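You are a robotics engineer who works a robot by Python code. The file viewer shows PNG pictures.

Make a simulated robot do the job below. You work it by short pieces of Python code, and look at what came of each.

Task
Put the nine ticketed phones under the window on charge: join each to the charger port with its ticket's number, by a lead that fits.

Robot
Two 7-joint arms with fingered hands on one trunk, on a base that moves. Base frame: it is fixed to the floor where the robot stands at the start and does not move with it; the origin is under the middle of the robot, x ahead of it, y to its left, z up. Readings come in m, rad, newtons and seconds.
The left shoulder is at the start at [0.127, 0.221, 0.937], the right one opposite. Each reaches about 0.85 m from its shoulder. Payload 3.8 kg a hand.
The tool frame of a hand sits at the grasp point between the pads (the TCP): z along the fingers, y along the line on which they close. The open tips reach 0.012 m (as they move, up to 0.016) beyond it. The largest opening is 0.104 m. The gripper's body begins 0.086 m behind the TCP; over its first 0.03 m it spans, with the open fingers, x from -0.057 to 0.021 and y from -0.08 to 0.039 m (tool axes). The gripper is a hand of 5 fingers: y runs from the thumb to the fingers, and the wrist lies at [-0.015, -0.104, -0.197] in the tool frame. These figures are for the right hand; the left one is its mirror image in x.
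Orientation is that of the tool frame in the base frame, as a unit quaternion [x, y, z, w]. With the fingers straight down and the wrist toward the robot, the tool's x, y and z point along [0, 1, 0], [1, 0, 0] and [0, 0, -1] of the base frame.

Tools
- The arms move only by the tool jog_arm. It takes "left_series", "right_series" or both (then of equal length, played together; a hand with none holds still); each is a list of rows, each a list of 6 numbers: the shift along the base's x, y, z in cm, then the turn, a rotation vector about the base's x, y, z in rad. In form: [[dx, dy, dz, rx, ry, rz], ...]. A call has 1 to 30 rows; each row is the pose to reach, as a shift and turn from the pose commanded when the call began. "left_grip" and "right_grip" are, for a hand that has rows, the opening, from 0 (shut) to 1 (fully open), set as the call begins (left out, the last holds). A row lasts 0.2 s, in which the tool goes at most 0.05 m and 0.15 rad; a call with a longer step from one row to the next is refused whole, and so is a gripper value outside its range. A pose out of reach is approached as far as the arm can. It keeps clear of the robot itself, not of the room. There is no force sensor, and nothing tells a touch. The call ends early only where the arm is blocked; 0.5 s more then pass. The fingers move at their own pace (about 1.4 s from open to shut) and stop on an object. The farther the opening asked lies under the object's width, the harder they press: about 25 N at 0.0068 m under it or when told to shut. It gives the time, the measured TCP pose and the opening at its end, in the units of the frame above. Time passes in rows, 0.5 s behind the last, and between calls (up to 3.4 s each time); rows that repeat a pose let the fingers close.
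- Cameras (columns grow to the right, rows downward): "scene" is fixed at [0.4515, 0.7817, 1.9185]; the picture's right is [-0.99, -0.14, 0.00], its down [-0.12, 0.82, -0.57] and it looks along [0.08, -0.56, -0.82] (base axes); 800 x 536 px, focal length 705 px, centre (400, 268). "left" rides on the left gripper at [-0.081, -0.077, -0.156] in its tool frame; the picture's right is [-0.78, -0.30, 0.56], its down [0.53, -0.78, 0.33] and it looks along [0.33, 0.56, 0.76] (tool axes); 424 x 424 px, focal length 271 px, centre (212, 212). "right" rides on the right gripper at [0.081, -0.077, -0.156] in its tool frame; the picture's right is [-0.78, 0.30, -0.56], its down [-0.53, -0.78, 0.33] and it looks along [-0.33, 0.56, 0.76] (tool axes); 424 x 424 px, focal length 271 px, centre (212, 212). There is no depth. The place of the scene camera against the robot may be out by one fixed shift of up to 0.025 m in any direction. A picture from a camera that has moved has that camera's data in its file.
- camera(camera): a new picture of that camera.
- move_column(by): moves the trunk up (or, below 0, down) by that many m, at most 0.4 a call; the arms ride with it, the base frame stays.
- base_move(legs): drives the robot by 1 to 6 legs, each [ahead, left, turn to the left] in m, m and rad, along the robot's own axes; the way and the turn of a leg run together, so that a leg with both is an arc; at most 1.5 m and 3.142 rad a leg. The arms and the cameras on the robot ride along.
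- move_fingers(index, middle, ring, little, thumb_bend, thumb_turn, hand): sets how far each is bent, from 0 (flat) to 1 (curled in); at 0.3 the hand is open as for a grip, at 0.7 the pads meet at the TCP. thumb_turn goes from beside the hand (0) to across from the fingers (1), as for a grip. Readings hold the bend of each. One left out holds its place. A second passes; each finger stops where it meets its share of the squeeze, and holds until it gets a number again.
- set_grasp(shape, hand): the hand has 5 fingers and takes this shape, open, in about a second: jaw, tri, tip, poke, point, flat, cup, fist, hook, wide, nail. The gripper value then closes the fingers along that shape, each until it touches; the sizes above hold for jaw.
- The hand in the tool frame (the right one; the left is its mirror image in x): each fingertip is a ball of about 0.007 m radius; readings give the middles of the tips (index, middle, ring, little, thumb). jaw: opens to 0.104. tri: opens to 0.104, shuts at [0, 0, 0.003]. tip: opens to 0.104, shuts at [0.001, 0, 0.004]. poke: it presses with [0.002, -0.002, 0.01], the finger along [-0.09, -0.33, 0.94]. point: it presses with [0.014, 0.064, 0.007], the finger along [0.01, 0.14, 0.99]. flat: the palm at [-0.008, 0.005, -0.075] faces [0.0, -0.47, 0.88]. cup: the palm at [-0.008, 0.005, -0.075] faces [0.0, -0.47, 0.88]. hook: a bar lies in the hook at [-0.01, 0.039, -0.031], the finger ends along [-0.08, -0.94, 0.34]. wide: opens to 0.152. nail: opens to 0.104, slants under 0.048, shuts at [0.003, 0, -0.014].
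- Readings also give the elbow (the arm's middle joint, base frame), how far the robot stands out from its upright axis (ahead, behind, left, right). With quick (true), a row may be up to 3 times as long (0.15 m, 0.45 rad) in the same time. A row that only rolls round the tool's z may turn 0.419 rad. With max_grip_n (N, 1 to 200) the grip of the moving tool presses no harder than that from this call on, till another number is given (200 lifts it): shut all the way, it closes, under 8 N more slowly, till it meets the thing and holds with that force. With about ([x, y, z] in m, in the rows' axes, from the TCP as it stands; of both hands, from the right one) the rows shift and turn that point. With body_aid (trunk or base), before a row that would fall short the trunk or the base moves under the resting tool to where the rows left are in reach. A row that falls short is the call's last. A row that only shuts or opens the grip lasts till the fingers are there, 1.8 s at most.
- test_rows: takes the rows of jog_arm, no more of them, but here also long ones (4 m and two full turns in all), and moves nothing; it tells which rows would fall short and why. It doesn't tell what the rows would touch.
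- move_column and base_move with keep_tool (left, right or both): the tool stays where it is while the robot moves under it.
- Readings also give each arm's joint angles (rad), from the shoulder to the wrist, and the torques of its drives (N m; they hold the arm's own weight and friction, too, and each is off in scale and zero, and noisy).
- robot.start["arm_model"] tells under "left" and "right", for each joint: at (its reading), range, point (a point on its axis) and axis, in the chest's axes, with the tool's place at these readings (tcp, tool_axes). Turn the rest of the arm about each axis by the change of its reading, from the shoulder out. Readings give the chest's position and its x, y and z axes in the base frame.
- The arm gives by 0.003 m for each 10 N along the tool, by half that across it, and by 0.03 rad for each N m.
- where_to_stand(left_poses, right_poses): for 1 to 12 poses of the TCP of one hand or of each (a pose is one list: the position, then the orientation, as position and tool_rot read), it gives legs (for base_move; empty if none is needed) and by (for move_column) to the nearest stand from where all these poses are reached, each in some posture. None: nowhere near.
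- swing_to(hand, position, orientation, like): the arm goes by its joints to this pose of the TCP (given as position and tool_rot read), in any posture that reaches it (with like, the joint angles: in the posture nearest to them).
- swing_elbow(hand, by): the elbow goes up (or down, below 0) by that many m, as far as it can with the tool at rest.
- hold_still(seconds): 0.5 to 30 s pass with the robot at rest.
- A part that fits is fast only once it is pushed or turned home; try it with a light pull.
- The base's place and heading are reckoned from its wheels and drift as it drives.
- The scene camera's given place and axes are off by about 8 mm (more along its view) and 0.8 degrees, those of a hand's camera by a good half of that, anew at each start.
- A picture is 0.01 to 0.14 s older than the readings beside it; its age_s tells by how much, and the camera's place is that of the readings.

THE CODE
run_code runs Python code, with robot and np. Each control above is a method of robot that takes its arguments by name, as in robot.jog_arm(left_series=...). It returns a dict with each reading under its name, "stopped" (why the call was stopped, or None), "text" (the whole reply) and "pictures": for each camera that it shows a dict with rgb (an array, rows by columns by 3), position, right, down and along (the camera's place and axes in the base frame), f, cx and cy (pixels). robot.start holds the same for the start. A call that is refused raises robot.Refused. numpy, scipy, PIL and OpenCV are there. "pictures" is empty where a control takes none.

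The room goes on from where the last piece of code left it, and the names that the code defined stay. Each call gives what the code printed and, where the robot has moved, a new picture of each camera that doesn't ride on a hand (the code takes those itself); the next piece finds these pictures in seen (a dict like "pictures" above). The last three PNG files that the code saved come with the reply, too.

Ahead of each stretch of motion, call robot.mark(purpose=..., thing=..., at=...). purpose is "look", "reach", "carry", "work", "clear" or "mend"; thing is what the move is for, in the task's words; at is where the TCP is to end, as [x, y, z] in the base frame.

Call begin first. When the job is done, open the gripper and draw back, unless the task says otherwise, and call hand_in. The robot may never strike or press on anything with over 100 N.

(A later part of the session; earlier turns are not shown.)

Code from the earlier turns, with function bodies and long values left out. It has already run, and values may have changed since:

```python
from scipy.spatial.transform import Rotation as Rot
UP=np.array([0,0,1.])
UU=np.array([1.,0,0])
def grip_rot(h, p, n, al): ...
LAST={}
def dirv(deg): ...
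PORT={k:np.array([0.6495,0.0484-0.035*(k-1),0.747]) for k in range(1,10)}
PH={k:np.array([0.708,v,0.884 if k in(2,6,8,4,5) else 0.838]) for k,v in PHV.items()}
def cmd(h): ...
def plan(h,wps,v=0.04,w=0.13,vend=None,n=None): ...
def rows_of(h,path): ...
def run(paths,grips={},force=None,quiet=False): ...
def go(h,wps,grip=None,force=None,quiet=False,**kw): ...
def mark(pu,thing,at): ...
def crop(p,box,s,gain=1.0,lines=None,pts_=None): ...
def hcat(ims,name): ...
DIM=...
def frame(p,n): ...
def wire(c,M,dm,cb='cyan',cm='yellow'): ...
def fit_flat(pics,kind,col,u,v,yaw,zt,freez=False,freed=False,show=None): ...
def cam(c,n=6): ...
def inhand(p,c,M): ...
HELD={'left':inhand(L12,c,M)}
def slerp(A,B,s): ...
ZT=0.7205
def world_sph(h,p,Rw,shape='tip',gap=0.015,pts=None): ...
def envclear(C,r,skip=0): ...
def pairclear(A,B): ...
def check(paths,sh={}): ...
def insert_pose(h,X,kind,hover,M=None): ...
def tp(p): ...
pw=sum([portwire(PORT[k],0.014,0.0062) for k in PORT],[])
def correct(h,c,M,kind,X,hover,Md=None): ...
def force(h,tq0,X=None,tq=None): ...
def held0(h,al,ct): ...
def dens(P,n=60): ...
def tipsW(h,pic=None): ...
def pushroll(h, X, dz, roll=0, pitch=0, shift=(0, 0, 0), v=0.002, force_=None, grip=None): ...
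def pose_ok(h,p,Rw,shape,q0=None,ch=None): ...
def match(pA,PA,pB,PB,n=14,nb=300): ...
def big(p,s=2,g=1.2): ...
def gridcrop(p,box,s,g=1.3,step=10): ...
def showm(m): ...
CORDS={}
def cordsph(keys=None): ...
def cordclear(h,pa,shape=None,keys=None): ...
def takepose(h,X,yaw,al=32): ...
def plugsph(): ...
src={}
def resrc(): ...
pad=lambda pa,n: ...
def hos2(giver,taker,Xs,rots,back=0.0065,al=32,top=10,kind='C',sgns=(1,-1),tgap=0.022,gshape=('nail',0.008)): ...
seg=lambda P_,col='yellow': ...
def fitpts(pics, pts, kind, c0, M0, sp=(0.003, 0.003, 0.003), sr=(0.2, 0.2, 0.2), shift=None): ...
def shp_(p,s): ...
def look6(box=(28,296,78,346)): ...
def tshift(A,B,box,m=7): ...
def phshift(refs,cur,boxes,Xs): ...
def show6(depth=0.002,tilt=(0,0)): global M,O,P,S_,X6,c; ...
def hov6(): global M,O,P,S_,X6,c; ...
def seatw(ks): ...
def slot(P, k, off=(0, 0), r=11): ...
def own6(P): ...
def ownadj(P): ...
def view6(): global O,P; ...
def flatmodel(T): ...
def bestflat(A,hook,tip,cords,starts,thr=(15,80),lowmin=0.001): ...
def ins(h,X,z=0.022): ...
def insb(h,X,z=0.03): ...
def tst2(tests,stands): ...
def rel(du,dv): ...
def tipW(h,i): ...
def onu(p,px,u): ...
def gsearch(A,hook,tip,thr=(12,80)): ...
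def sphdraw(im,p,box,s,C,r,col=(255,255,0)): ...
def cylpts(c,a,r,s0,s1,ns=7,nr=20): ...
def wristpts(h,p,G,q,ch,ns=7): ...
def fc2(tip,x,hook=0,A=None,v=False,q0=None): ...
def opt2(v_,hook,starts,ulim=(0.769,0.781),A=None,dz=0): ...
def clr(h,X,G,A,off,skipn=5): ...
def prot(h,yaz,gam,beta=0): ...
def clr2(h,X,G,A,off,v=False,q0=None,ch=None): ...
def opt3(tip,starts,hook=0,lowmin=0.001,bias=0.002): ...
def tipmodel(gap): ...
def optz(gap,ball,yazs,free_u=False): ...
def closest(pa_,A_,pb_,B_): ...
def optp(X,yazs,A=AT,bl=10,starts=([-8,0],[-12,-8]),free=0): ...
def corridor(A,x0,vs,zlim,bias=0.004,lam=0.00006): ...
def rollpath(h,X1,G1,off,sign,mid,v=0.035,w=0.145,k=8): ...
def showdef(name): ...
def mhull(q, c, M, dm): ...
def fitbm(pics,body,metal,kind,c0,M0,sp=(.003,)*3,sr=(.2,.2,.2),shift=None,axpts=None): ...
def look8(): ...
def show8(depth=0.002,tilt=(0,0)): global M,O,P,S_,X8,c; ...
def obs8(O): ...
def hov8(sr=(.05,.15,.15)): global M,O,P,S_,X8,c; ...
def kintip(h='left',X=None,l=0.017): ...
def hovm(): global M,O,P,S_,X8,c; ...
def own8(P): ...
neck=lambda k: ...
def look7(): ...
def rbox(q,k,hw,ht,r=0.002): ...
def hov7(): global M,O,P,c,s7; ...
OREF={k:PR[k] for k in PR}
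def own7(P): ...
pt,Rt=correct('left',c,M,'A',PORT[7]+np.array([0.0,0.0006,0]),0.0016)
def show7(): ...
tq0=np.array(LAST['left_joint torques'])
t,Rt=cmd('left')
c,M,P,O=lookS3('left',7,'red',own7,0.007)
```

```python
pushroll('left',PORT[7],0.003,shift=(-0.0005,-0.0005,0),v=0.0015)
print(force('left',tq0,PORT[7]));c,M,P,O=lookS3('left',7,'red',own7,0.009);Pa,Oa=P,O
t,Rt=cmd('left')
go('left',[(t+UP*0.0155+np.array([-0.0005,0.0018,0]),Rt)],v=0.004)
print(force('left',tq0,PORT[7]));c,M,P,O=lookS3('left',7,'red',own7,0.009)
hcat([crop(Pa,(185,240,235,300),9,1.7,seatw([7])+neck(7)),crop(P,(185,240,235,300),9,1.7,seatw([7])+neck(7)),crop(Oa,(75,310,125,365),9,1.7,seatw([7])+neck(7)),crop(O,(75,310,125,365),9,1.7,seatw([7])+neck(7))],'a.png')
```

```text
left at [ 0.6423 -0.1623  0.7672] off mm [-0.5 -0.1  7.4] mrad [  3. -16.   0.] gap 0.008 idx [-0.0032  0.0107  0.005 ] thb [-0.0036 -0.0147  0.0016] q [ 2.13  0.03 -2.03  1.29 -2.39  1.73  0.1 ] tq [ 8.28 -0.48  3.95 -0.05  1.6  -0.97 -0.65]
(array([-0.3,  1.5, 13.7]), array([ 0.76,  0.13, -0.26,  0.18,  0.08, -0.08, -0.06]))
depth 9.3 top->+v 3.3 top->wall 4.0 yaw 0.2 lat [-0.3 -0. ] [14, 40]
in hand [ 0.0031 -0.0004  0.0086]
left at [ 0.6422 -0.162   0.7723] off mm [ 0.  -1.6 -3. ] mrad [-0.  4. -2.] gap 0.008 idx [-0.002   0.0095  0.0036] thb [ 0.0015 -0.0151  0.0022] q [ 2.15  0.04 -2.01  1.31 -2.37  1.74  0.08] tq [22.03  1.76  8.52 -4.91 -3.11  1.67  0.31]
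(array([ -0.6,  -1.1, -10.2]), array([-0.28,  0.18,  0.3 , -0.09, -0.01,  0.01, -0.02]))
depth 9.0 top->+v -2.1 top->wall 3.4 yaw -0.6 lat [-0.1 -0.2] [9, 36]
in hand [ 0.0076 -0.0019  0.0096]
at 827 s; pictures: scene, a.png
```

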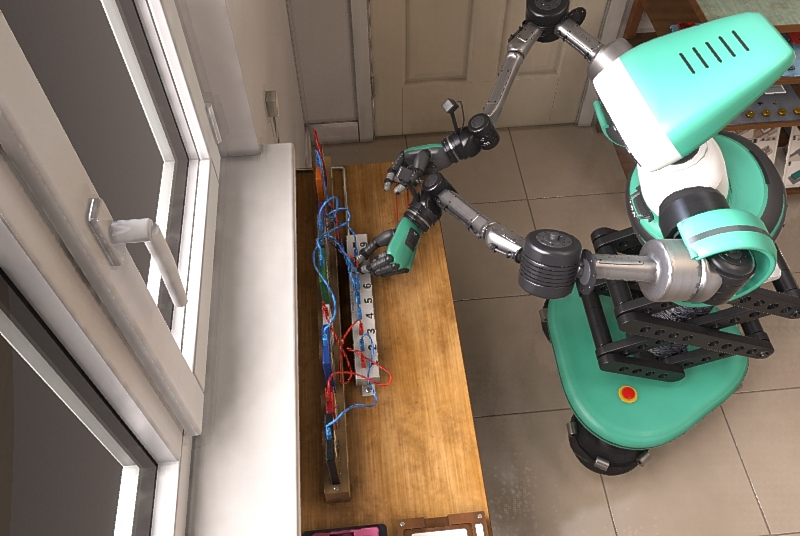

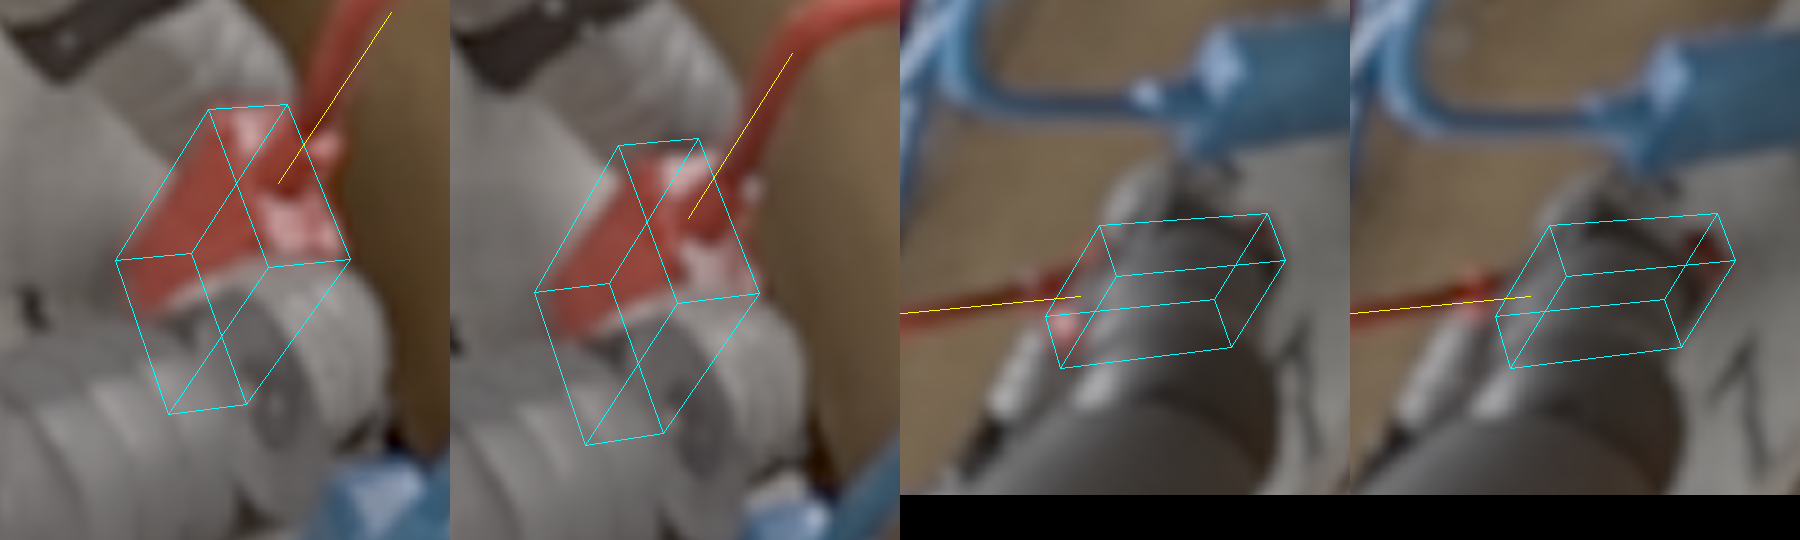

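```python
resrc()
ks=list(src.keys())
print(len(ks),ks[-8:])
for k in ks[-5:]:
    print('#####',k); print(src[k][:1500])
```

```text
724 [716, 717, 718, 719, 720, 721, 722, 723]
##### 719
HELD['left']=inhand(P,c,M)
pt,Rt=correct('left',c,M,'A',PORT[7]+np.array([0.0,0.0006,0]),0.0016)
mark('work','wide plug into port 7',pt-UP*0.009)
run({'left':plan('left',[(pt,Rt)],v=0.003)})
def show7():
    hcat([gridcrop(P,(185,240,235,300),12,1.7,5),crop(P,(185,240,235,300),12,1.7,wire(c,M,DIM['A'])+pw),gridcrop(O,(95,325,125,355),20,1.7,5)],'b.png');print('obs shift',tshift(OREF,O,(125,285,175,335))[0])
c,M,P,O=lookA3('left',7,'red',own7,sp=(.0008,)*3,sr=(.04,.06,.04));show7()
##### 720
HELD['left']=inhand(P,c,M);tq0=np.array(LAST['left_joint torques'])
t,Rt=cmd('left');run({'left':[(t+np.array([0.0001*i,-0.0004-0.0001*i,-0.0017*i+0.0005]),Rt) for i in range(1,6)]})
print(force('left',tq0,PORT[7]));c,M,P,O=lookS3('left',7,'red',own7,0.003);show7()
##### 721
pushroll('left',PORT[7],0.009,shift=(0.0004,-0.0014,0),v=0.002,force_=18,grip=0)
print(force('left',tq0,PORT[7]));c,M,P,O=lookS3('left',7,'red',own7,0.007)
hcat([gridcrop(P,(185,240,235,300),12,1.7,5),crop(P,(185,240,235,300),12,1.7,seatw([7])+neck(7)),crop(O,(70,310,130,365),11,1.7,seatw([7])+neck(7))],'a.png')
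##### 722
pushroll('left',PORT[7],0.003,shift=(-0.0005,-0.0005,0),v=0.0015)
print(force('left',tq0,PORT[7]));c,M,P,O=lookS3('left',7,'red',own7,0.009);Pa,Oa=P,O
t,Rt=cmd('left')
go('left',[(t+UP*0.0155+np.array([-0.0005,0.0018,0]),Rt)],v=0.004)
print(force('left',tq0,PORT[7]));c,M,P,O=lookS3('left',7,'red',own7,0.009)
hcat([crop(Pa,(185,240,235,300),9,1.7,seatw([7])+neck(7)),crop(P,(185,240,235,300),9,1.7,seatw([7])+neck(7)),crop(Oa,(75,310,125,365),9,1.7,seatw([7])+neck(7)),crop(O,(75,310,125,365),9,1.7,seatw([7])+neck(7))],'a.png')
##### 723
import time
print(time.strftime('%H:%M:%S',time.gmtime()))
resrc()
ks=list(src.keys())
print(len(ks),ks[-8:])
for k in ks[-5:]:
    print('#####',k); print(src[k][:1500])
at 827 s; pictures: none, as the robot has not moved
```

```python
import inspect
PL=cam('left',8);PR=cam('right',8);PS=cam('scene',8)
hcat([big(PL,2,1.4),big(PR,2,1.4)],'a.png')
hcat([crop(PS,(250,60,520,330),4,1.3)],'b.png')
print({k:np.round(v[[0,len(v)//2,-1]],3).tolist() for k,v in CORDS.items()})
print(src[715][900:])
```

```text
{1: [[0.706, 0.154, 0.845], [0.603, 0.1, 0.775], [0.647, 0.048, 0.755]], 2: [[0.706, 0.236, 0.89], [0.628, 0.107, 0.775], [0.647, 0.013, 0.755]], 3: [[0.647, -0.022, 0.775], [0.685, 0.075, 0.782], [0.706, -0.01, 0.845]], 4: [[0.647, -0.057, 0.775], [0.697, -0.218, 0.829], [0.705, -0.174, 0.905]], 5: [[0.647, -0.092, 0.775], [0.692, -0.293, 0.817], [0.706, -0.338, 0.905]], 6: [[0.647, -0.127, 0.775], [0.718, -0.095, 0.895], [0.705, 0.072, 0.905]], 8: [[0.647, -0.197, 0.775], [0.631, -0.217, 0.877], [0.706, -0.092, 0.905]]}
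t':('tip',0.016)});cordclear('right',paR,('tip',0.016));cordclear('left',paL,('tip',0.013));print([round(float(pairclear(world_sph('left',*pp,'tip',0.013),plugsph())),3) for pp in paL[-4:]])
n=max(len(paL),len(paR));print(robot.test_rows(left_series=rows_of('left',pad(paL,n)),right_series=rows_of('right',pad(paR,n)))['text'][:100],len(paL),len(paR))
seeat('right',po,Ro,X+UP*0.003,endsph('left',paL));seeat('right',po,Ro,X+UP*0.003,plugsph())
at 827 s; pictures: a.png, b.png
```

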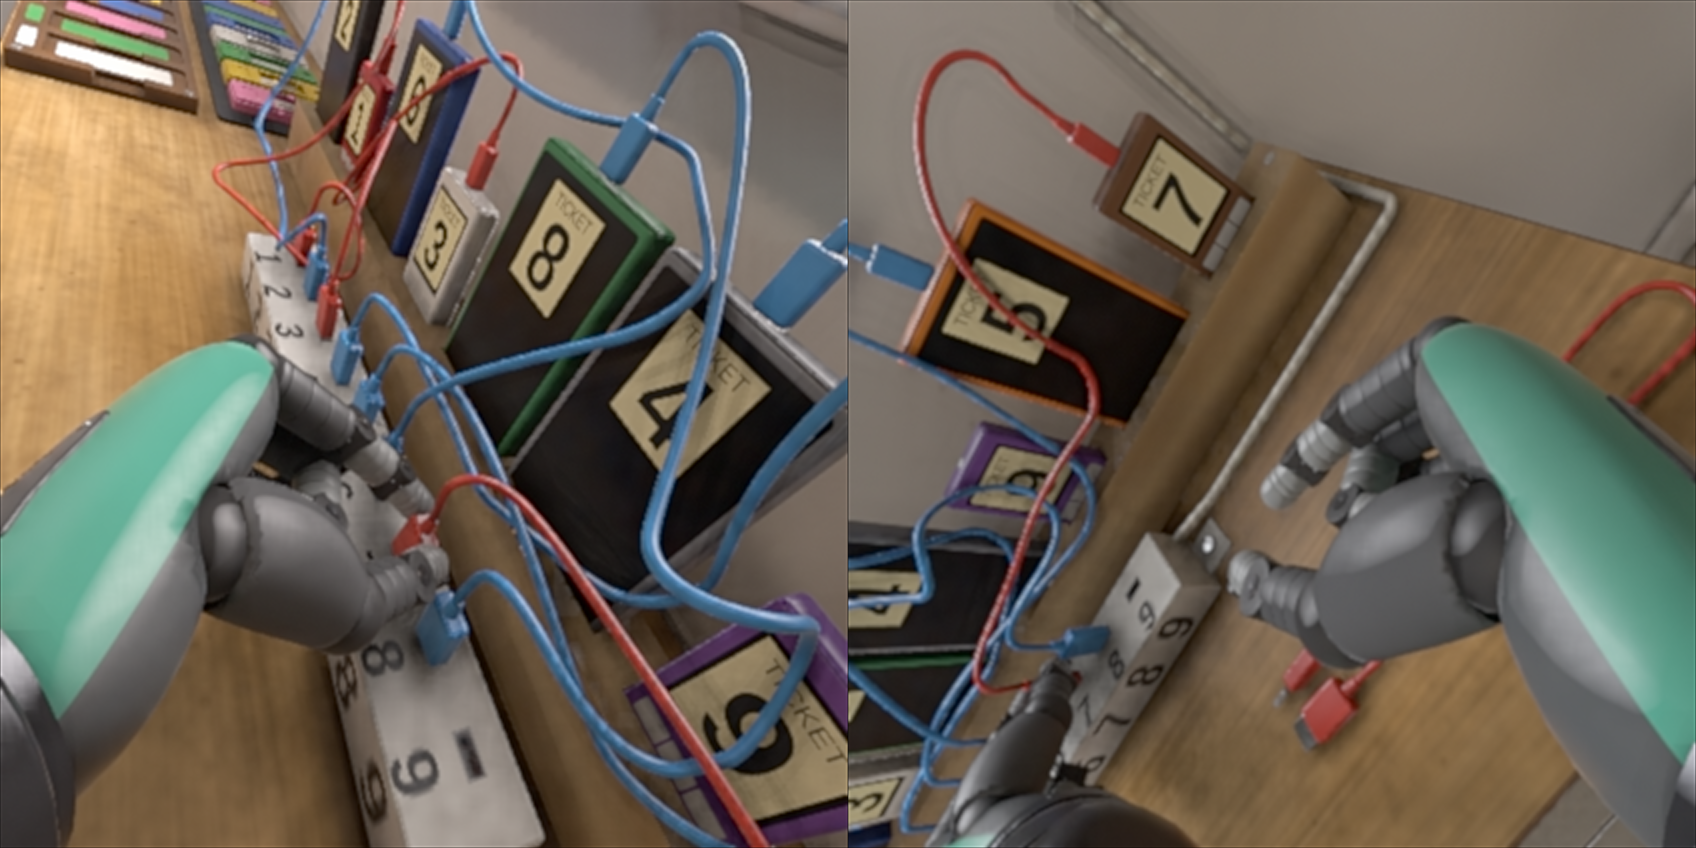

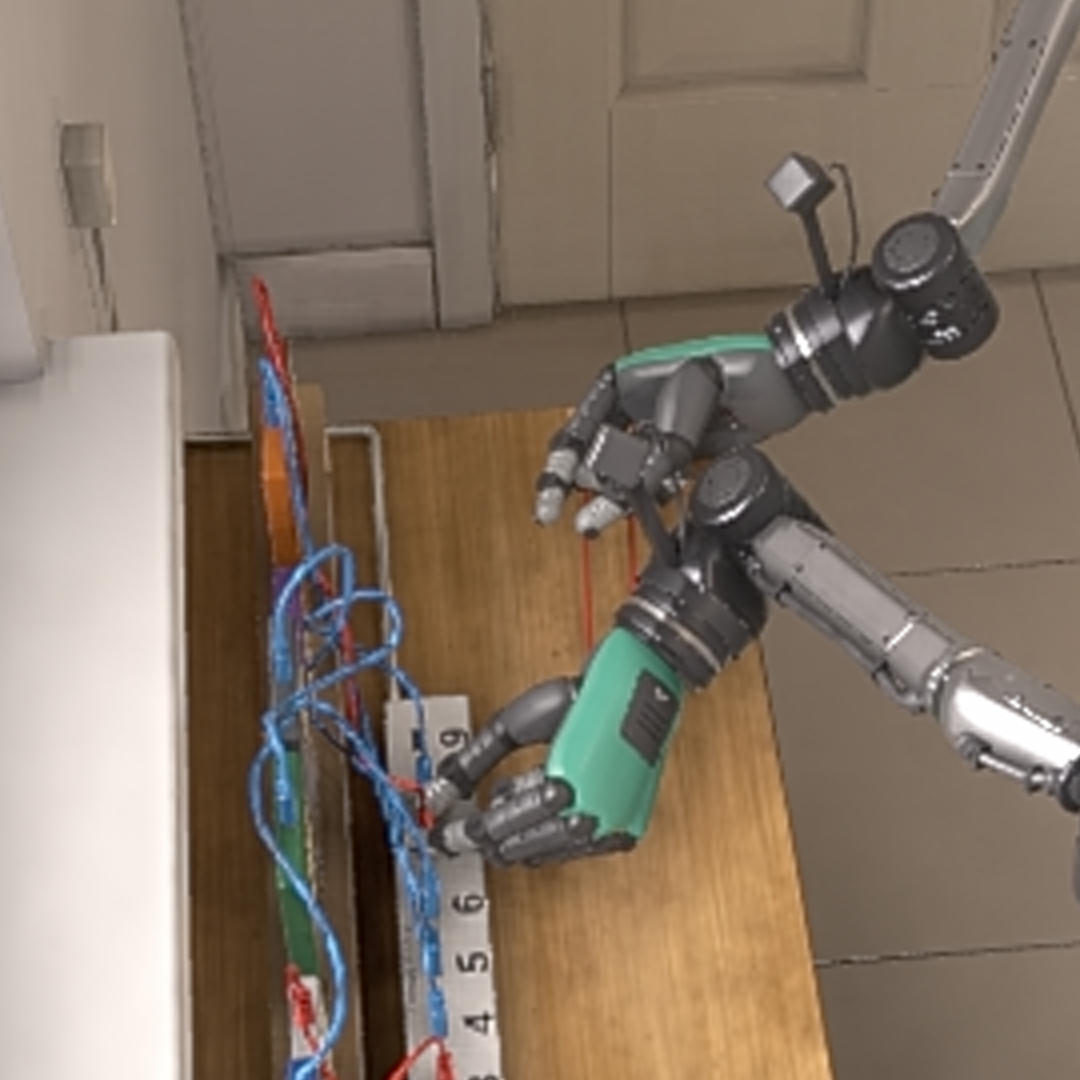

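```python
PL=cam('left',12);PR=cam('right',20);PS=cam('scene',16);own7(PL)
for kk in('position','right','down','along','pose','ep','adj'):
    if kk in OREF: PR[kk]=OREF[kk]
def cw(keys): return [(dens(CORDS[k],60)[i],dens(CORDS[k],60)[i+1]) for k in keys for i in range(0,59,2)]
print(type(pw),pw[0])
hcat([gridcrop(PL,(200,0,424,424),3,1.5,20)],'a.png')
hcat([gridcrop(PR,(0,10,160,400),3,1.5,20),gridcrop(PS,(300,120,370,300),6,1.3,10)],'b.png')
```

```text
<class 'list'> (array([0.6498, 0.0546, 0.75  ]), array([0.6436, 0.0546, 0.75  ]), 'lime')
at 827 s; pictures: a.png, b.png
```

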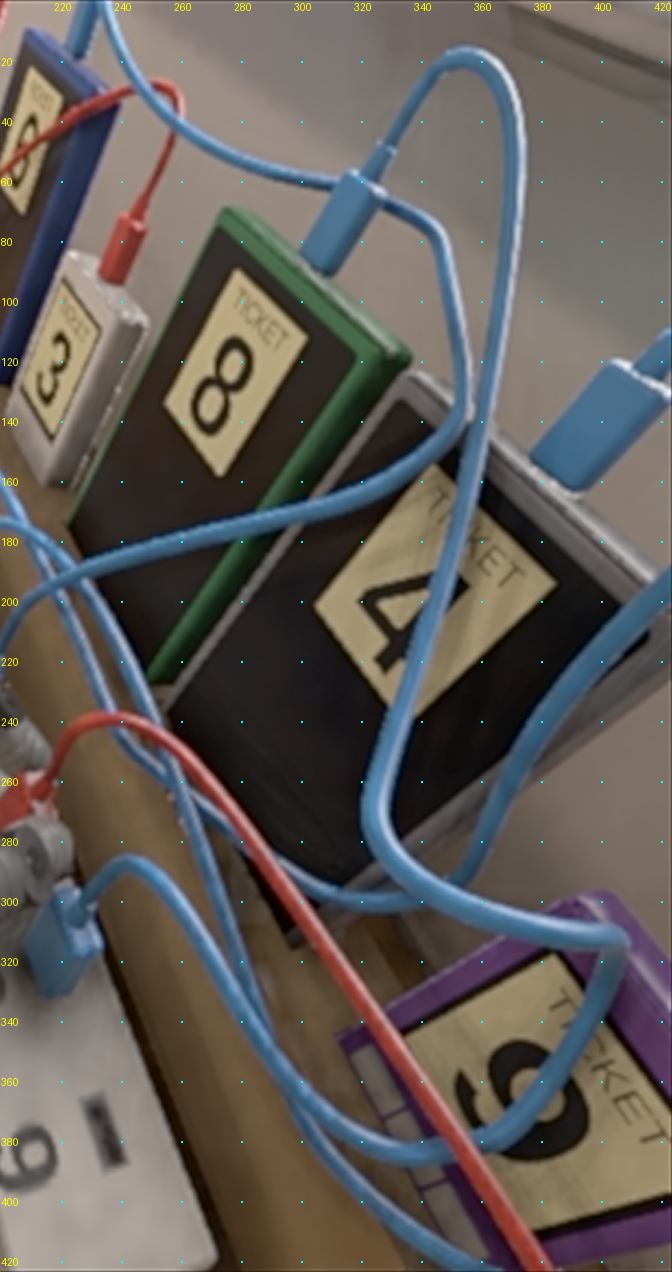

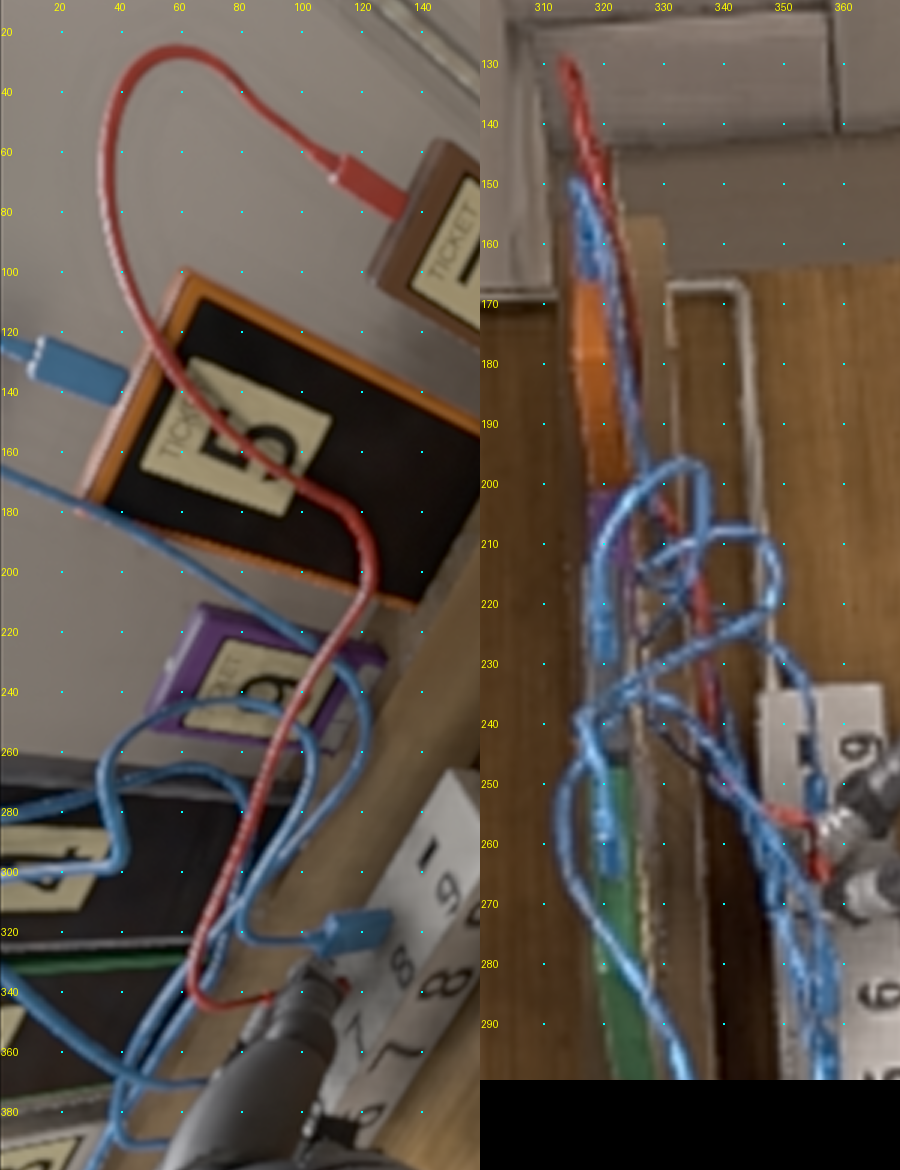

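```python
L8=[(226,301),(234,290),(243,287),(254,294),(268,315),(285,345),(305,370),(325,381),(345,384),(365,378),(385,357),(400,331),(405,312),(385,310),(360,305),(338,295),(326,280),(324,262),(335,228),(348,185),(360,135),(370,80),(370,40),(356,18)]
R8=[(105,322),(88,323),(81,317),(84,306),(95,287),(103,266),(102,252),(92,245),(75,243),(55,246),(40,256),(35,268),(37,283),(40,297),(25,300),(0,302)]
L7=[(214,263),(222,246),(235,239),(250,243),(270,262),(295,298),(320,335),(350,380),(380,422)]
R7=[(90,341),(72,344),(64,338),(66,325),(78,292),(90,260),(104,232),(121,207),(122,190),(114,177),(95,167),(72,150),(52,122),(38,85),(36,55),(45,32),(60,26),(75,34),(90,50),(112,66)]
S7=[(355,257),(345,253),(339,243),(337,228),(335,213),(330,203),(325,195),(324,175),(320,150),(314,129)]
showm([r[:3] for r in match(PR,R8,PL,L8,n=16)])
print();showm([r[:3] for r in match(PR,R7[:8],PL,L7,n=8)])
print();showm([r[:3] for r in match(PR,R7,PS,S7,n=16)])
print(np.round(CORDS[8],3).tolist());print(np.round(CORDS[4],3).tolist());print(np.round(CORDS[5],3).tolist())
```

```text
[([0.648, -0.191, 0.774], 1, np.float64(0.1))]
[([0.645, -0.194, 0.794], 8, np.float64(0.2))]
[([0.647, -0.208, 0.806], 21, np.float64(0.2))]
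[([0.65, -0.225, 0.806], 37, np.float64(0.1))]
[([0.655, -0.239, 0.802], 52, np.float64(0.2))]
[([0.665, -0.25, 0.8], 67, np.float64(0.0))]
[([0.681, -0.258, 0.801], 82, np.float64(0.0)), ([0.803, -0.181, 0.729], 166, np.float64(-0.2)), ([0.911, -0.113, 0.665], 180, np.float64(0.9))]
[([0.689, -0.257, 0.815], 97, np.float64(0.5)), ([0.754, -0.218, 0.782], 150, np.float64(-0.6)), ([1.138, 0.018, 0.585], 197, np.float64(2.3))]
[([0.694, -0.251, 0.828], 111, np.float64(0.4)), ([0.726, -0.232, 0.814], 139, np.float64(-0.4)), ([1.344, 0.153, 0.539], 209, np.float64(1.4))]
[([0.695, -0.244, 0.84], 123, np.float64(0.2)), ([0.703, -0.239, 0.837], 131, np.float64(-0.9)), ([1.368, 0.193, 0.574], 217, np.float64(1.1))]
[([0.678, -0.243, 0.853], 127, np.float64(0.0)), ([0.679, -0.242, 0.853], 129, np.float64(-0.0)), ([1.084, 0.043, 0.704], 219, np.float64(0.3))]
[([0.645, -0.251, 0.863], 112, np.float64(0.2)), ([0.659, -0.24, 0.858], 138, np.float64(-0.4)), ([0.823, -0.113, 0.796], 210, np.float64(0.0))]
[([0.62, -0.256, 0.865], 88, np.float64(0.3)), ([0.649, -0.231, 0.853], 158, np.float64(-0.2)), ([0.695, -0.191, 0.833], 189, np.float64(0.3))]
[([0.611, -0.255, 0.868], 80, np.float64(0.3)), ([0.645, -0.224, 0.853], 169, np.float64(-0.0)), ([0.653, -0.217, 0.85], 175, np.float64(0.1))]
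[([0.609, -0.255, 0.879], 94, np.float64(0.3)), ([0.626, -0.239, 0.873], 152, np.float64(-0.4)), ([0.668, -0.2, 0.857], 195, np.float64(0.1))]
[([0.611, -0.252, 0.886], 113, np.float64(0.2)), ([0.618, -0.245, 0.884], 137, np.float64(-0.3)), ([0.681, -0.186, 0.865], 210, np.float64(0.5))]

[([0.662, -0.148, 0.767], 14, np.float64(0.1))]
[([0.651, -0.163, 0.803], 34, np.float64(0.5))]
[([0.67, -0.176, 0.802], 73, np.float64(0.1))]
[([0.674, -0.205, 0.804], 122, np.float64(0.0))]
[([0.673, -0.235, 0.809], 186, np.float64(0.2))]
[([0.674, -0.262, 0.811], 260, np.float64(0.1))]
[([0.692, -0.278, 0.799], 299, np.float64(4.1))]
[([0.73, -0.286, 0.77], 299, np.float64(13.6))]

[([0.644, -0.173, 0.784], 0, np.float64(-5.4))]
[([0.657, -0.165, 0.804], 11, np.float64(0.4))]
[([0.674, -0.189, 0.802], 39, np.float64(0.6))]
[([0.678, -0.225, 0.805], 72, np.float64(0.1))]
[([0.679, -0.26, 0.808], 102, np.float64(0.4))]
[([0.684, -0.291, 0.803], 124, np.float64(0.5))]
[([0.697, -0.319, 0.803], 148, np.float64(0.2))]
[([0.698, -0.333, 0.83], 179, np.float64(0.1))]
[([0.696, -0.339, 0.858], 203, np.float64(0.1))]
[([0.697, -0.351, 0.878], 227, np.float64(0.4))]
[([0.699, -0.366, 0.894], 250, np.float64(0.6))]
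[([0.703, -0.384, 0.904], 271, np.float64(0.8))]
[([0.707, -0.404, 0.909], 291, np.float64(0.1))]
[([0.709, -0.422, 0.899], 296, np.float64(0.7))]
[([0.706, -0.419, 0.881], 280, np.float64(0.7))]
[([0.704, -0.418, 0.861], 264, np.float64(0.3))]
[[0.647, -0.197, 0.775], [0.644, -0.196, 0.8], [0.64, -0.203, 0.813], [0.637, -0.216, 0.82], [0.637, -0.233, 0.823], [0.64, -0.249, 0.829], [0.652, -0.263, 0.84], [0.668, -0.258, 0.856], [0.667, -0.243, 0.872], [0.647, -0.227, 0.883], [0.631, -0.217, 0.877], [0.633, -0.21, 0.867], [0.644, -0.201, 0.861], [0.662, -0.195, 0.861], [0.677, -0.188, 0.863], [0.694, -0.173, 0.875], [0.7, -0.16, 0.885], [0.708, -0.135, 0.91], [0.707, -0.11, 0.932], [0.706, -0.095, 0.925], [0.706, -0.092, 0.905]]
[[0.647, -0.057, 0.775], [0.646, -0.06, 0.802], [0.65, -0.077, 0.809], [0.655, -0.102, 0.806], [0.661, -0.132, 0.801], [0.668, -0.17, 0.793], [0.694, -0.208, 0.8], [0.697, -0.218, 0.829], [0.684, -0.215, 0.863], [0.674, -0.214, 0.89], [0.671, -0.214, 0.913], [0.675, -0.202, 0.938], [0.691, -0.187, 0.946], [0.701, -0.175, 0.932], [0.705, -0.174, 0.905]]
[[0.647, -0.092, 0.775], [0.649, -0.097, 0.805], [0.656, -0.117, 0.814], [0.659, -0.142, 0.817], [0.669, -0.182, 0.803], [0.679, -0.236, 0.78], [0.687, -0.277, 0.787], [0.692, -0.293, 0.817], [0.694, -0.299, 0.848], [0.696, -0.306, 0.877], [0.696, -0.309, 0.904], [0.699, -0.318, 0.931], [0.704, -0.333, 0.931], [0.706, -0.338, 0.905]]
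at 827 s; pictures: none, as the robot has not moved
```

```python
CORDS[8]=np.array([[0.647,-0.197,0.775],[0.645,-0.196,0.795],[0.647,-0.208,0.806],[0.65,-0.225,0.806],[0.655,-0.239,0.802],[0.665,-0.25,0.8],[0.681,-0.258,0.801],[0.689,-0.257,0.815],[0.692,-0.251,0.828],[0.692,-0.244,0.84],[0.679,-0.242,0.853],[0.659,-0.24,0.858],[0.649,-0.231,0.855],[0.645,-0.224,0.853],[0.653,-0.215,0.85],[0.668,-0.2,0.857],[0.681,-0.186,0.865],[0.694,-0.173,0.875],[0.7,-0.16,0.885],[0.708,-0.135,0.91],[0.707,-0.11,0.932],[0.706,-0.095,0.925],[0.706,-0.092,0.905]])
CORDS[7]=np.array([[0.647,-0.162,0.775],[0.648,-0.162,0.795],[0.655,-0.165,0.804],[0.672,-0.183,0.802],[0.676,-0.225,0.806],[0.678,-0.26,0.809],[0.684,-0.291,0.803],[0.695,-0.319,0.803],[0.696,-0.333,0.83],[0.696,-0.339,0.858],[0.697,-0.351,0.878],[0.699,-0.366,0.894],[0.703,-0.384,0.904],[0.707,-0.404,0.909],[0.708,-0.421,0.899],[0.706,-0.419,0.881],[0.705,-0.419,0.861]])
print(DIM,PH[9])
sv=dict(HELD)
for h,yaws in(('right',(0,15,30,45)),('left',(0,-15,-30))):
  for al in(31,42,52):
    a=np.radians(al);ct=np.array([0.001,-0.0005,0.0037])+0.0052*np.array([np.cos(a),0,np.sin(a)])
    HELD[h]=held0(h,al,ct)
    for yaw in yaws:
        Md=Rot.from_euler('z',yaw,degrees=True).as_matrix()@frame(-UP,-UU)
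        pI,RI=insert_pose(h,PH[9],'B',-0.015,Md);q,e,m,sp=pose_ok(h,pI,RI,('tip',0.02))
        print(h,al,yaw,np.round(pI,3),'e%.3f m%.2f'%(e,m),envclear(*sp),' '.join('c%d %.3f'%(k,pairclear(sp,cordsph([k]))) for k in(4,5,7,8)))
HELD.update(sv)
def cwire(keys): return [(CORDS[k][i],CORDS[k][i+1],'yellow') for k in keys for i in range(len(CORDS[k])-1)]
hcat([crop(PS,(300,120,370,300),5,1.3,cwire([4,5,7,8])),crop(PL,(200,0,424,424),2,1.3,cwire([4,5,7,8])),crop(PR,(0,10,160,400),2,1.3,cwire([4,5,7,8]))],'a.png')
```

```text
{'A': {'L': 0.0225, 'W': 0.015, 'H': 0.0075, 'ml': 0.009, 'mw': 0.012, 'mh': 0.0045}, 'B': {'L': 0.0205, 'W': 0.008, 'H': 0.008, 'ml': 0.0132, 'mw': 0.0026, 'mh': 0.0026}, 'C': {'L': 0.02, 'W': 0.0115, 'H': 0.006, 'ml': 0.007, 'mw': 0.0083, 'mh': 0.0025}} [ 0.7058 -0.2556  0.8404]
right 31 0 [ 0.703 -0.256  0.857] e0.000 m0.41 (0.007, 0, 'ph9') c4 0.001 c5 0.009 c7 0.028 c8 0.001
right 31 15 [ 0.703 -0.257  0.857] e0.000 m0.47 (0.0032, 2, 'ph5') c4 0.012 c5 0.001 c7 0.028 c8 0.003
right 31 30 [ 0.704 -0.257  0.857] e0.000 m0.35 (-0.0086, 2, 'ph5') c4 0.017 c5 -0.005 c7 0.028 c8 0.002
right 31 45 [ 0.704 -0.258  0.857] e0.000 m0.33 (-0.009, 2, 'ph5') c4 0.019 c5 -0.005 c7 0.018 c8 0.002
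right 42 0 [ 0.704 -0.256  0.857] e0.000 m0.36 (0.0069, 0, 'ph9') c4 -0.008 c5 0.009 c7 0.036 c8 -0.001
right 42 15 [ 0.704 -0.257  0.857] e0.000 m0.58 (-0.0008, 2, 'ph5') c4 0.006 c5 0.001 c7 0.037 c8 0.007
right 42 30 [ 0.704 -0.257  0.857] e0.000 m0.56 (-0.007, 2, 'ph5') c4 0.017 c5 -0.000 c7 0.035 c8 0.004
right 42 45 [ 0.705 -0.257  0.857] e0.000 m0.57 (-0.0061, 2, 'ph5') c4 0.019 c5 -0.007 c7 0.021 c8 0.002
right 52 0 [ 0.704 -0.256  0.858] e0.000 m0.26 (0.006, 2, 'ph5') c4 -0.015 c5 0.007 c7 0.043 c8 0.002
right 52 15 [ 0.705 -0.256  0.858] e0.000 m0.50 (-0.0029, 2, 'ph5') c4 -0.002 c5 0.002 c7 0.041 c8 0.007
right 52 30 [ 0.705 -0.257  0.858] e0.000 m0.67 (-0.0042, 2, 'ph5') c4 0.012 c5 0.004 c7 0.038 c8 0.004
right 52 45 [ 0.705 -0.257  0.858] e0.000 m0.71 (-0.005, 12, 'ph5') c4 0.019 c5 -0.006 c7 0.026 c8 0.002
left 31 0 [ 0.703 -0.255  0.857] e0.053 m0.00 (0.007, 0, 'ph9') c4 -0.005 c5 0.015 c7 0.028 c8 -0.007
left 31 -15 [ 0.703 -0.254  0.857] e0.000 m0.28 (0.0031, 2, 'ph4') c4 -0.003 c5 0.020 c7 0.026 c8 -0.003
left 31 -30 [ 0.704 -0.254  0.857] e0.000 m0.44 (-0.0086, 2, 'ph4') c4 -0.005 c5 0.021 c7 0.023 c8 -0.007
left 42 0 [ 0.704 -0.255  0.857] e0.117 m0.00 (0.0069, 0, 'ph9') c4 -0.003 c5 0.015 c7 0.036 c8 -0.006
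left 42 -15 [ 0.704 -0.255  0.857] e0.000 m0.20 (-0.0011, 2, 'ph4') c4 -0.003 c5 0.020 c7 0.036 c8 -0.002
left 42 -30 [ 0.704 -0.254  0.857] e0.000 m0.42 (-0.0076, 2, 'ph4') c4 -0.013 c5 0.021 c7 0.034 c8 -0.008
left 52 0 [ 0.704 -0.255  0.858] e0.124 m0.14 (0.0057, 2, 'ph4') c4 0.002 c5 0.011 c7 0.042 c8 -0.007
left 52 -15 [ 0.705 -0.255  0.858] e0.013 m0.00 (-0.0033, 2, 'ph4') c4 -0.005 c5 0.020 c7 0.043 c8 -0.006
left 52 -30 [ 0.705 -0.254  0.858] e0.000 m0.31 (-0.0045, 2, 'ph4') c4 -0.017 c5 0.021 c7 0.041 c8 -0.002
at 827 s; pictures: a.png
```

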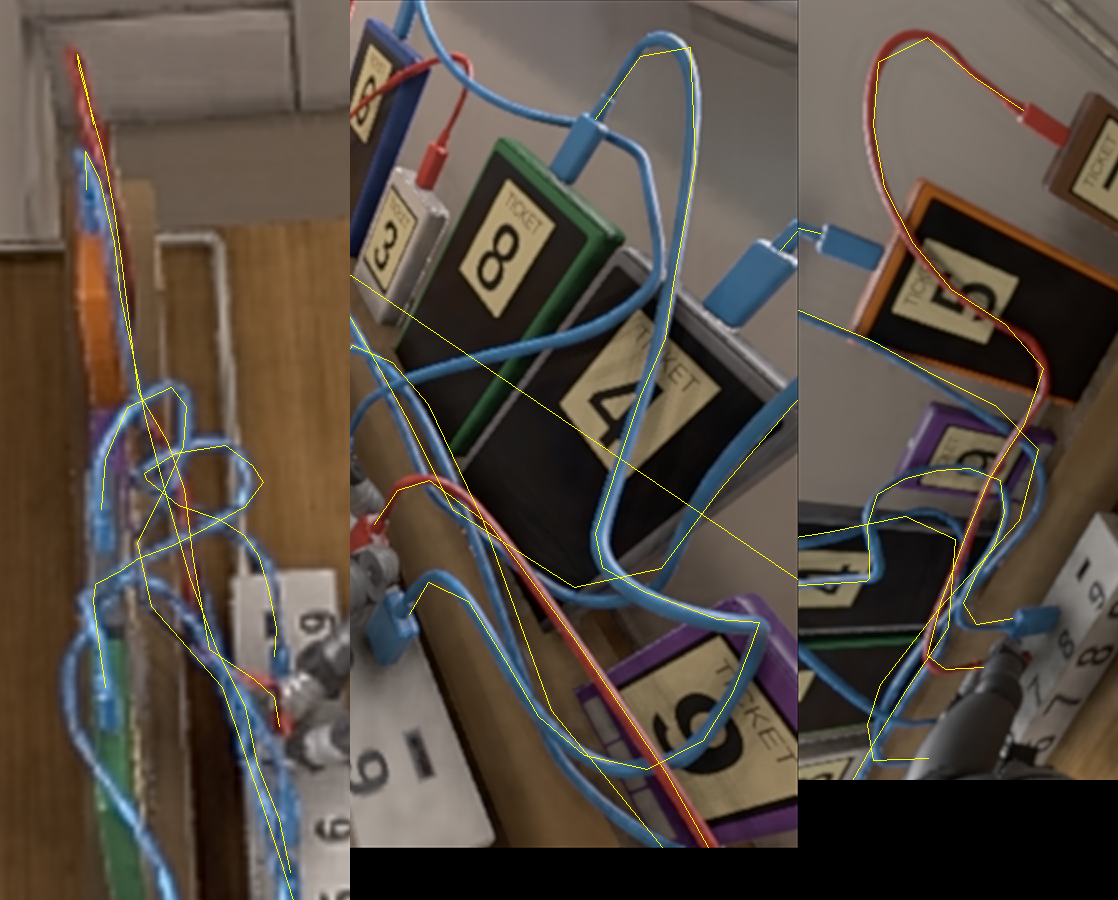

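```python
cA9,yA9,i1=fit_flat([PR],'A','red',0.531,-0.272,5,ZT)
cB9,yB9,i2=fit_flat([PR],'B','red',0.552,-0.277,0,ZT)
hcat(i1+i2,'a.png')
t,Rt=cmd('left');zl=Rt.apply([0,0,1]);tset=t+np.array([0,0.0005,-0.0058]);print(t,zl,Rt.apply([0,1,0]))
G=grip_rot('left',dirv(yA9),UP,3)
Xs=cA9-dirv(yA9)*0.002;Xs[2]=ZT+0.0125
ps=Xs-G.apply([0,-0.0005,0.0037])
paL=[(tset,Rt)]*2+plan('left',[(tset-zl*0.03,Rt),(tset-zl*0.075+np.array([0,-0.012,-0.012]),slerp(Rt,G,0.2)),(np.array([0.545,-0.235,0.785]),slerp(Rt,G,0.75)),(ps+UP*0.014,G)],v=0.018,w=0.13,vend=0.008)[1:]
r0,Gr0=cmd('right');GT=takepose('right',(0,0,0),45,32)[1]
paR=plan('right',[(np.array([0.49,-0.42,0.825]),slerp(Gr0,GT,0.3)),(np.array([0.47,-0.46,0.84]),slerp(Gr0,GT,0.5))],v=0.022)
check({'left':paL+[(ps,G),(ps-UU*0.03,G)],'right':paR},{'right':('tip',0.02),'left':('tip',0.018)});cordclear('left',paL,('tip',0.018))
n=max(len(paL),len(paR));print(robot.test_rows(left_series=rows_of('left',pad(paL,n)),right_series=rows_of('right',pad(paR,n)))['text'][:100],len(paL),len(paR))
print([round(float(pairclear(world_sph('left',*pp,'tip',0.018),(plugsph()[0],plugsph()[1]))),3) for pp in paL[:8]])
print(src[680][690:]);print(src[683][690:])
```

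```text
A red c [ 0.5315 -0.271   0.7243] yaw 2.1 zt 0.7205 dims [0.0225 0.015  0.0075] n [53] med 0.42
B red c [ 0.5509 -0.2732  0.7245] yaw 6.7 zt 0.7205 dims [0.0205 0.008  0.008 ] n [43] med 0.41
[ 0.6422 -0.1604  0.7753] [ 0.857   0.0329 -0.5143] [0.001  0.9979 0.0655]
left n 21 err 0.0000 margin 0.24 |j6| 1.30 body ((0.0068, 7, 'charger'), 0) fingers ((0.0052, 0, 'table'), 19) q [ 2.22  0.2  -1.8   1.66 -2.03  1.34 -1.63]
right n 21 err 0.0000 margin 0.04 |j6| 0.71 body ((0.0373, 8, 'table'), 0) fingers ((0.0643, 0, 'table'), 0) q [ 1.78  1.75 -1.4   2.48 -2.49  0.71 -0.59]
between (0.0284, 0)
cords left (0.006, 0, 1, [0.647, -0.127, 0.775])
every row is in reach
left fingertips at the last pose, as now bent (base frame): [[0.592, -0.142, 0 19 8
[0.001, 0.001, 0.021, 0.037, 0.049, 0.059, 0.065, 0.066]
,'A','red',cAM[0],cAM[1],yAM,ZT);i_,t_=tipsW('right',P);Mf=frame(dirv(y2),UP);print('tips on plug',np.round(1e3*Mf.T@(i_-c2),1),np.round(1e3*Mf.T@(t_-c2),1))
    hcat([big(P,2,1.4)]+ims,'a.png')
nd(1e3*Mf.T@(i_-cB),1),np.round(1e3*Mf.T@(t_-cB),1))
hcat([big(Rp,2,1.4)]+ims,'a.png')
at 827 s; pictures: scene, a.png
```

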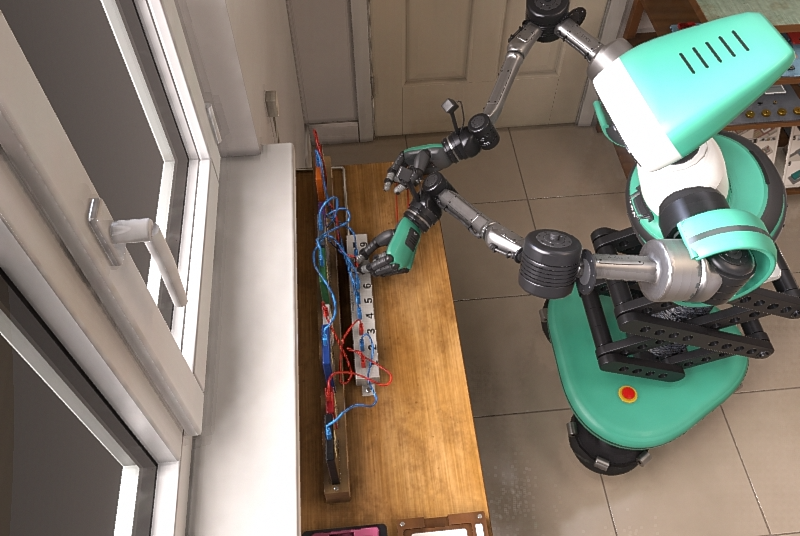

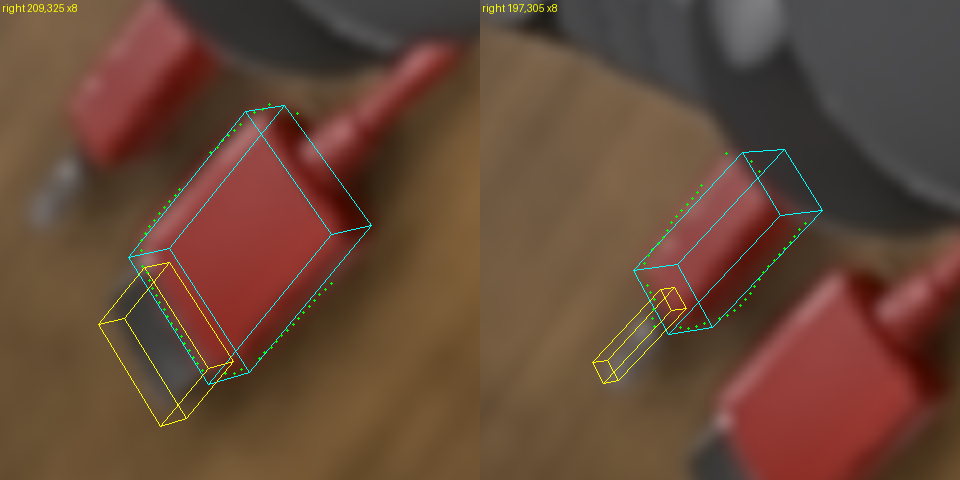

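```python
paR=plan('right',[(np.array([0.525,-0.42,0.83]),slerp(Gr0,GT,0.3)),(np.array([0.525,-0.49,0.86]),slerp(Gr0,GT,0.5))],v=0.022)
check({'left':paL,'right':paR},{'right':('tip',0.02),'left':('tip',0.018)})
n=max(len(paL),len(paR));tx=robot.test_rows(left_series=rows_of('left',pad(paL,n)),right_series=rows_of('right',pad(paR,n)))['text'];print(tx[:40])
if tx.startswith('every'):
    mark('clear','wide plug in port 7',tset-zl*0.075)
    go('left',[(tset,Rt)],v=0.004);print(force('left',tq0,PORT[7]));c,M,P,O=lookS3('left',7,'red',own7,0.009)
    mark('reach','wide plug of the lead for phone 9: slide it clear of the round plug',ps)
    run({'left':paL,'right':paR},{'left':0.17});INP=[1,2,3,4,5,6,7,8]
    P=cam('left',10);PR=cam('right',10);c2,y2,ims=fit_flat([P],'A','red',cA9[0],cA9[1],yA9,ZT);i_,t_=tipsW('left',P);Mf=frame(dirv(y2),UP);print('tips on plug',np.round(1e3*Mf.T@(i_-c2),1),np.round(1e3*Mf.T@(t_-c2),1))
    hcat([big(P,2,1.4),big(PR,2,1.4)],'b.png');hcat(ims,'c.png')
```

```text
left n 19 err 0.0000 margin 0.24 |j6| 1.30 body ((0.0068, 7, 'charger'), 0) fingers ((0.0094, 3, 'charger'), 0) q [ 2.24  0.18 -1.8   1.54 -1.99  1.3  -1.73]
right n 19 err 0.0000 margin 0.08 |j6| 0.68 body ((0.0385, 8, 'table'), 0) fingers ((0.0654, 0, 'table'), 0) q [ 1.79  1.63 -1.33  2.25 -2.3   0.68 -0.78]
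between (0.0299, 0)
every row is in reach
left fingertips at
left at [ 0.6405 -0.1615  0.7709] off mm [-1.7 -1.6  1.4] mrad [ 2. -6. -0.] gap 0.0081 idx [-0.0008  0.0098  0.0038] thb [ 0.0001 -0.0145  0.0029] q [ 2.15  0.04 -2.02  1.3  -2.38  1.73  0.09] tq [14.65  0.65  6.09 -2.56 -0.58  0.45 -0.13]
(array([-0.1, -0.1,  2.2]), array([ 0.07,  0.05,  0.1 , -0.08,  0.08, -0.02,  0.02]))
depth 8.7 top->+v 1.7 top->wall 3.2 yaw 1.4 lat [-0.1 -0. ] [10, 34]
in hand [ 0.0063 -0.0021  0.0093]
left at [ 0.5318 -0.2742  0.7517] off mm [-0.1 -1.   1. ] mrad [-5. -0. -0.] gap 0.0194 idx [-0.0001  0.0158  0.004 ] thb [ 0.     -0.017   0.0027] q [ 2.35  0.14 -1.93  1.53 -1.87  1.19 -1.68] tq [15.88  2.08  8.2  -3.15 -0.75  0.08 -0.06]
right at [ 0.5239 -0.4879  0.8605] off mm [-1.1  2.1  0.5] mrad [-2. -1.  1.] gap 0.0166 idx [-0.0001  0.0156  0.0043] thb [-0.0004 -0.0163  0.0035] q [ 2.48  1.63 -2.    2.25 -2.3   0.71 -0.82] tq [ 6.51 -5.18  7.93  1.   -0.41 -0.6  -0.03]
A red c [ 0.533  -0.2722  0.7243] yaw 3.7 zt 0.7205 dims [0.0225 0.015  0.0075] n [45] med 0.12
tips on plug [ -2.  -14.5  23.2] [-2.9 18.3 24.4]
at 832 s; pictures: scene, a.png, b.png, c.png
```

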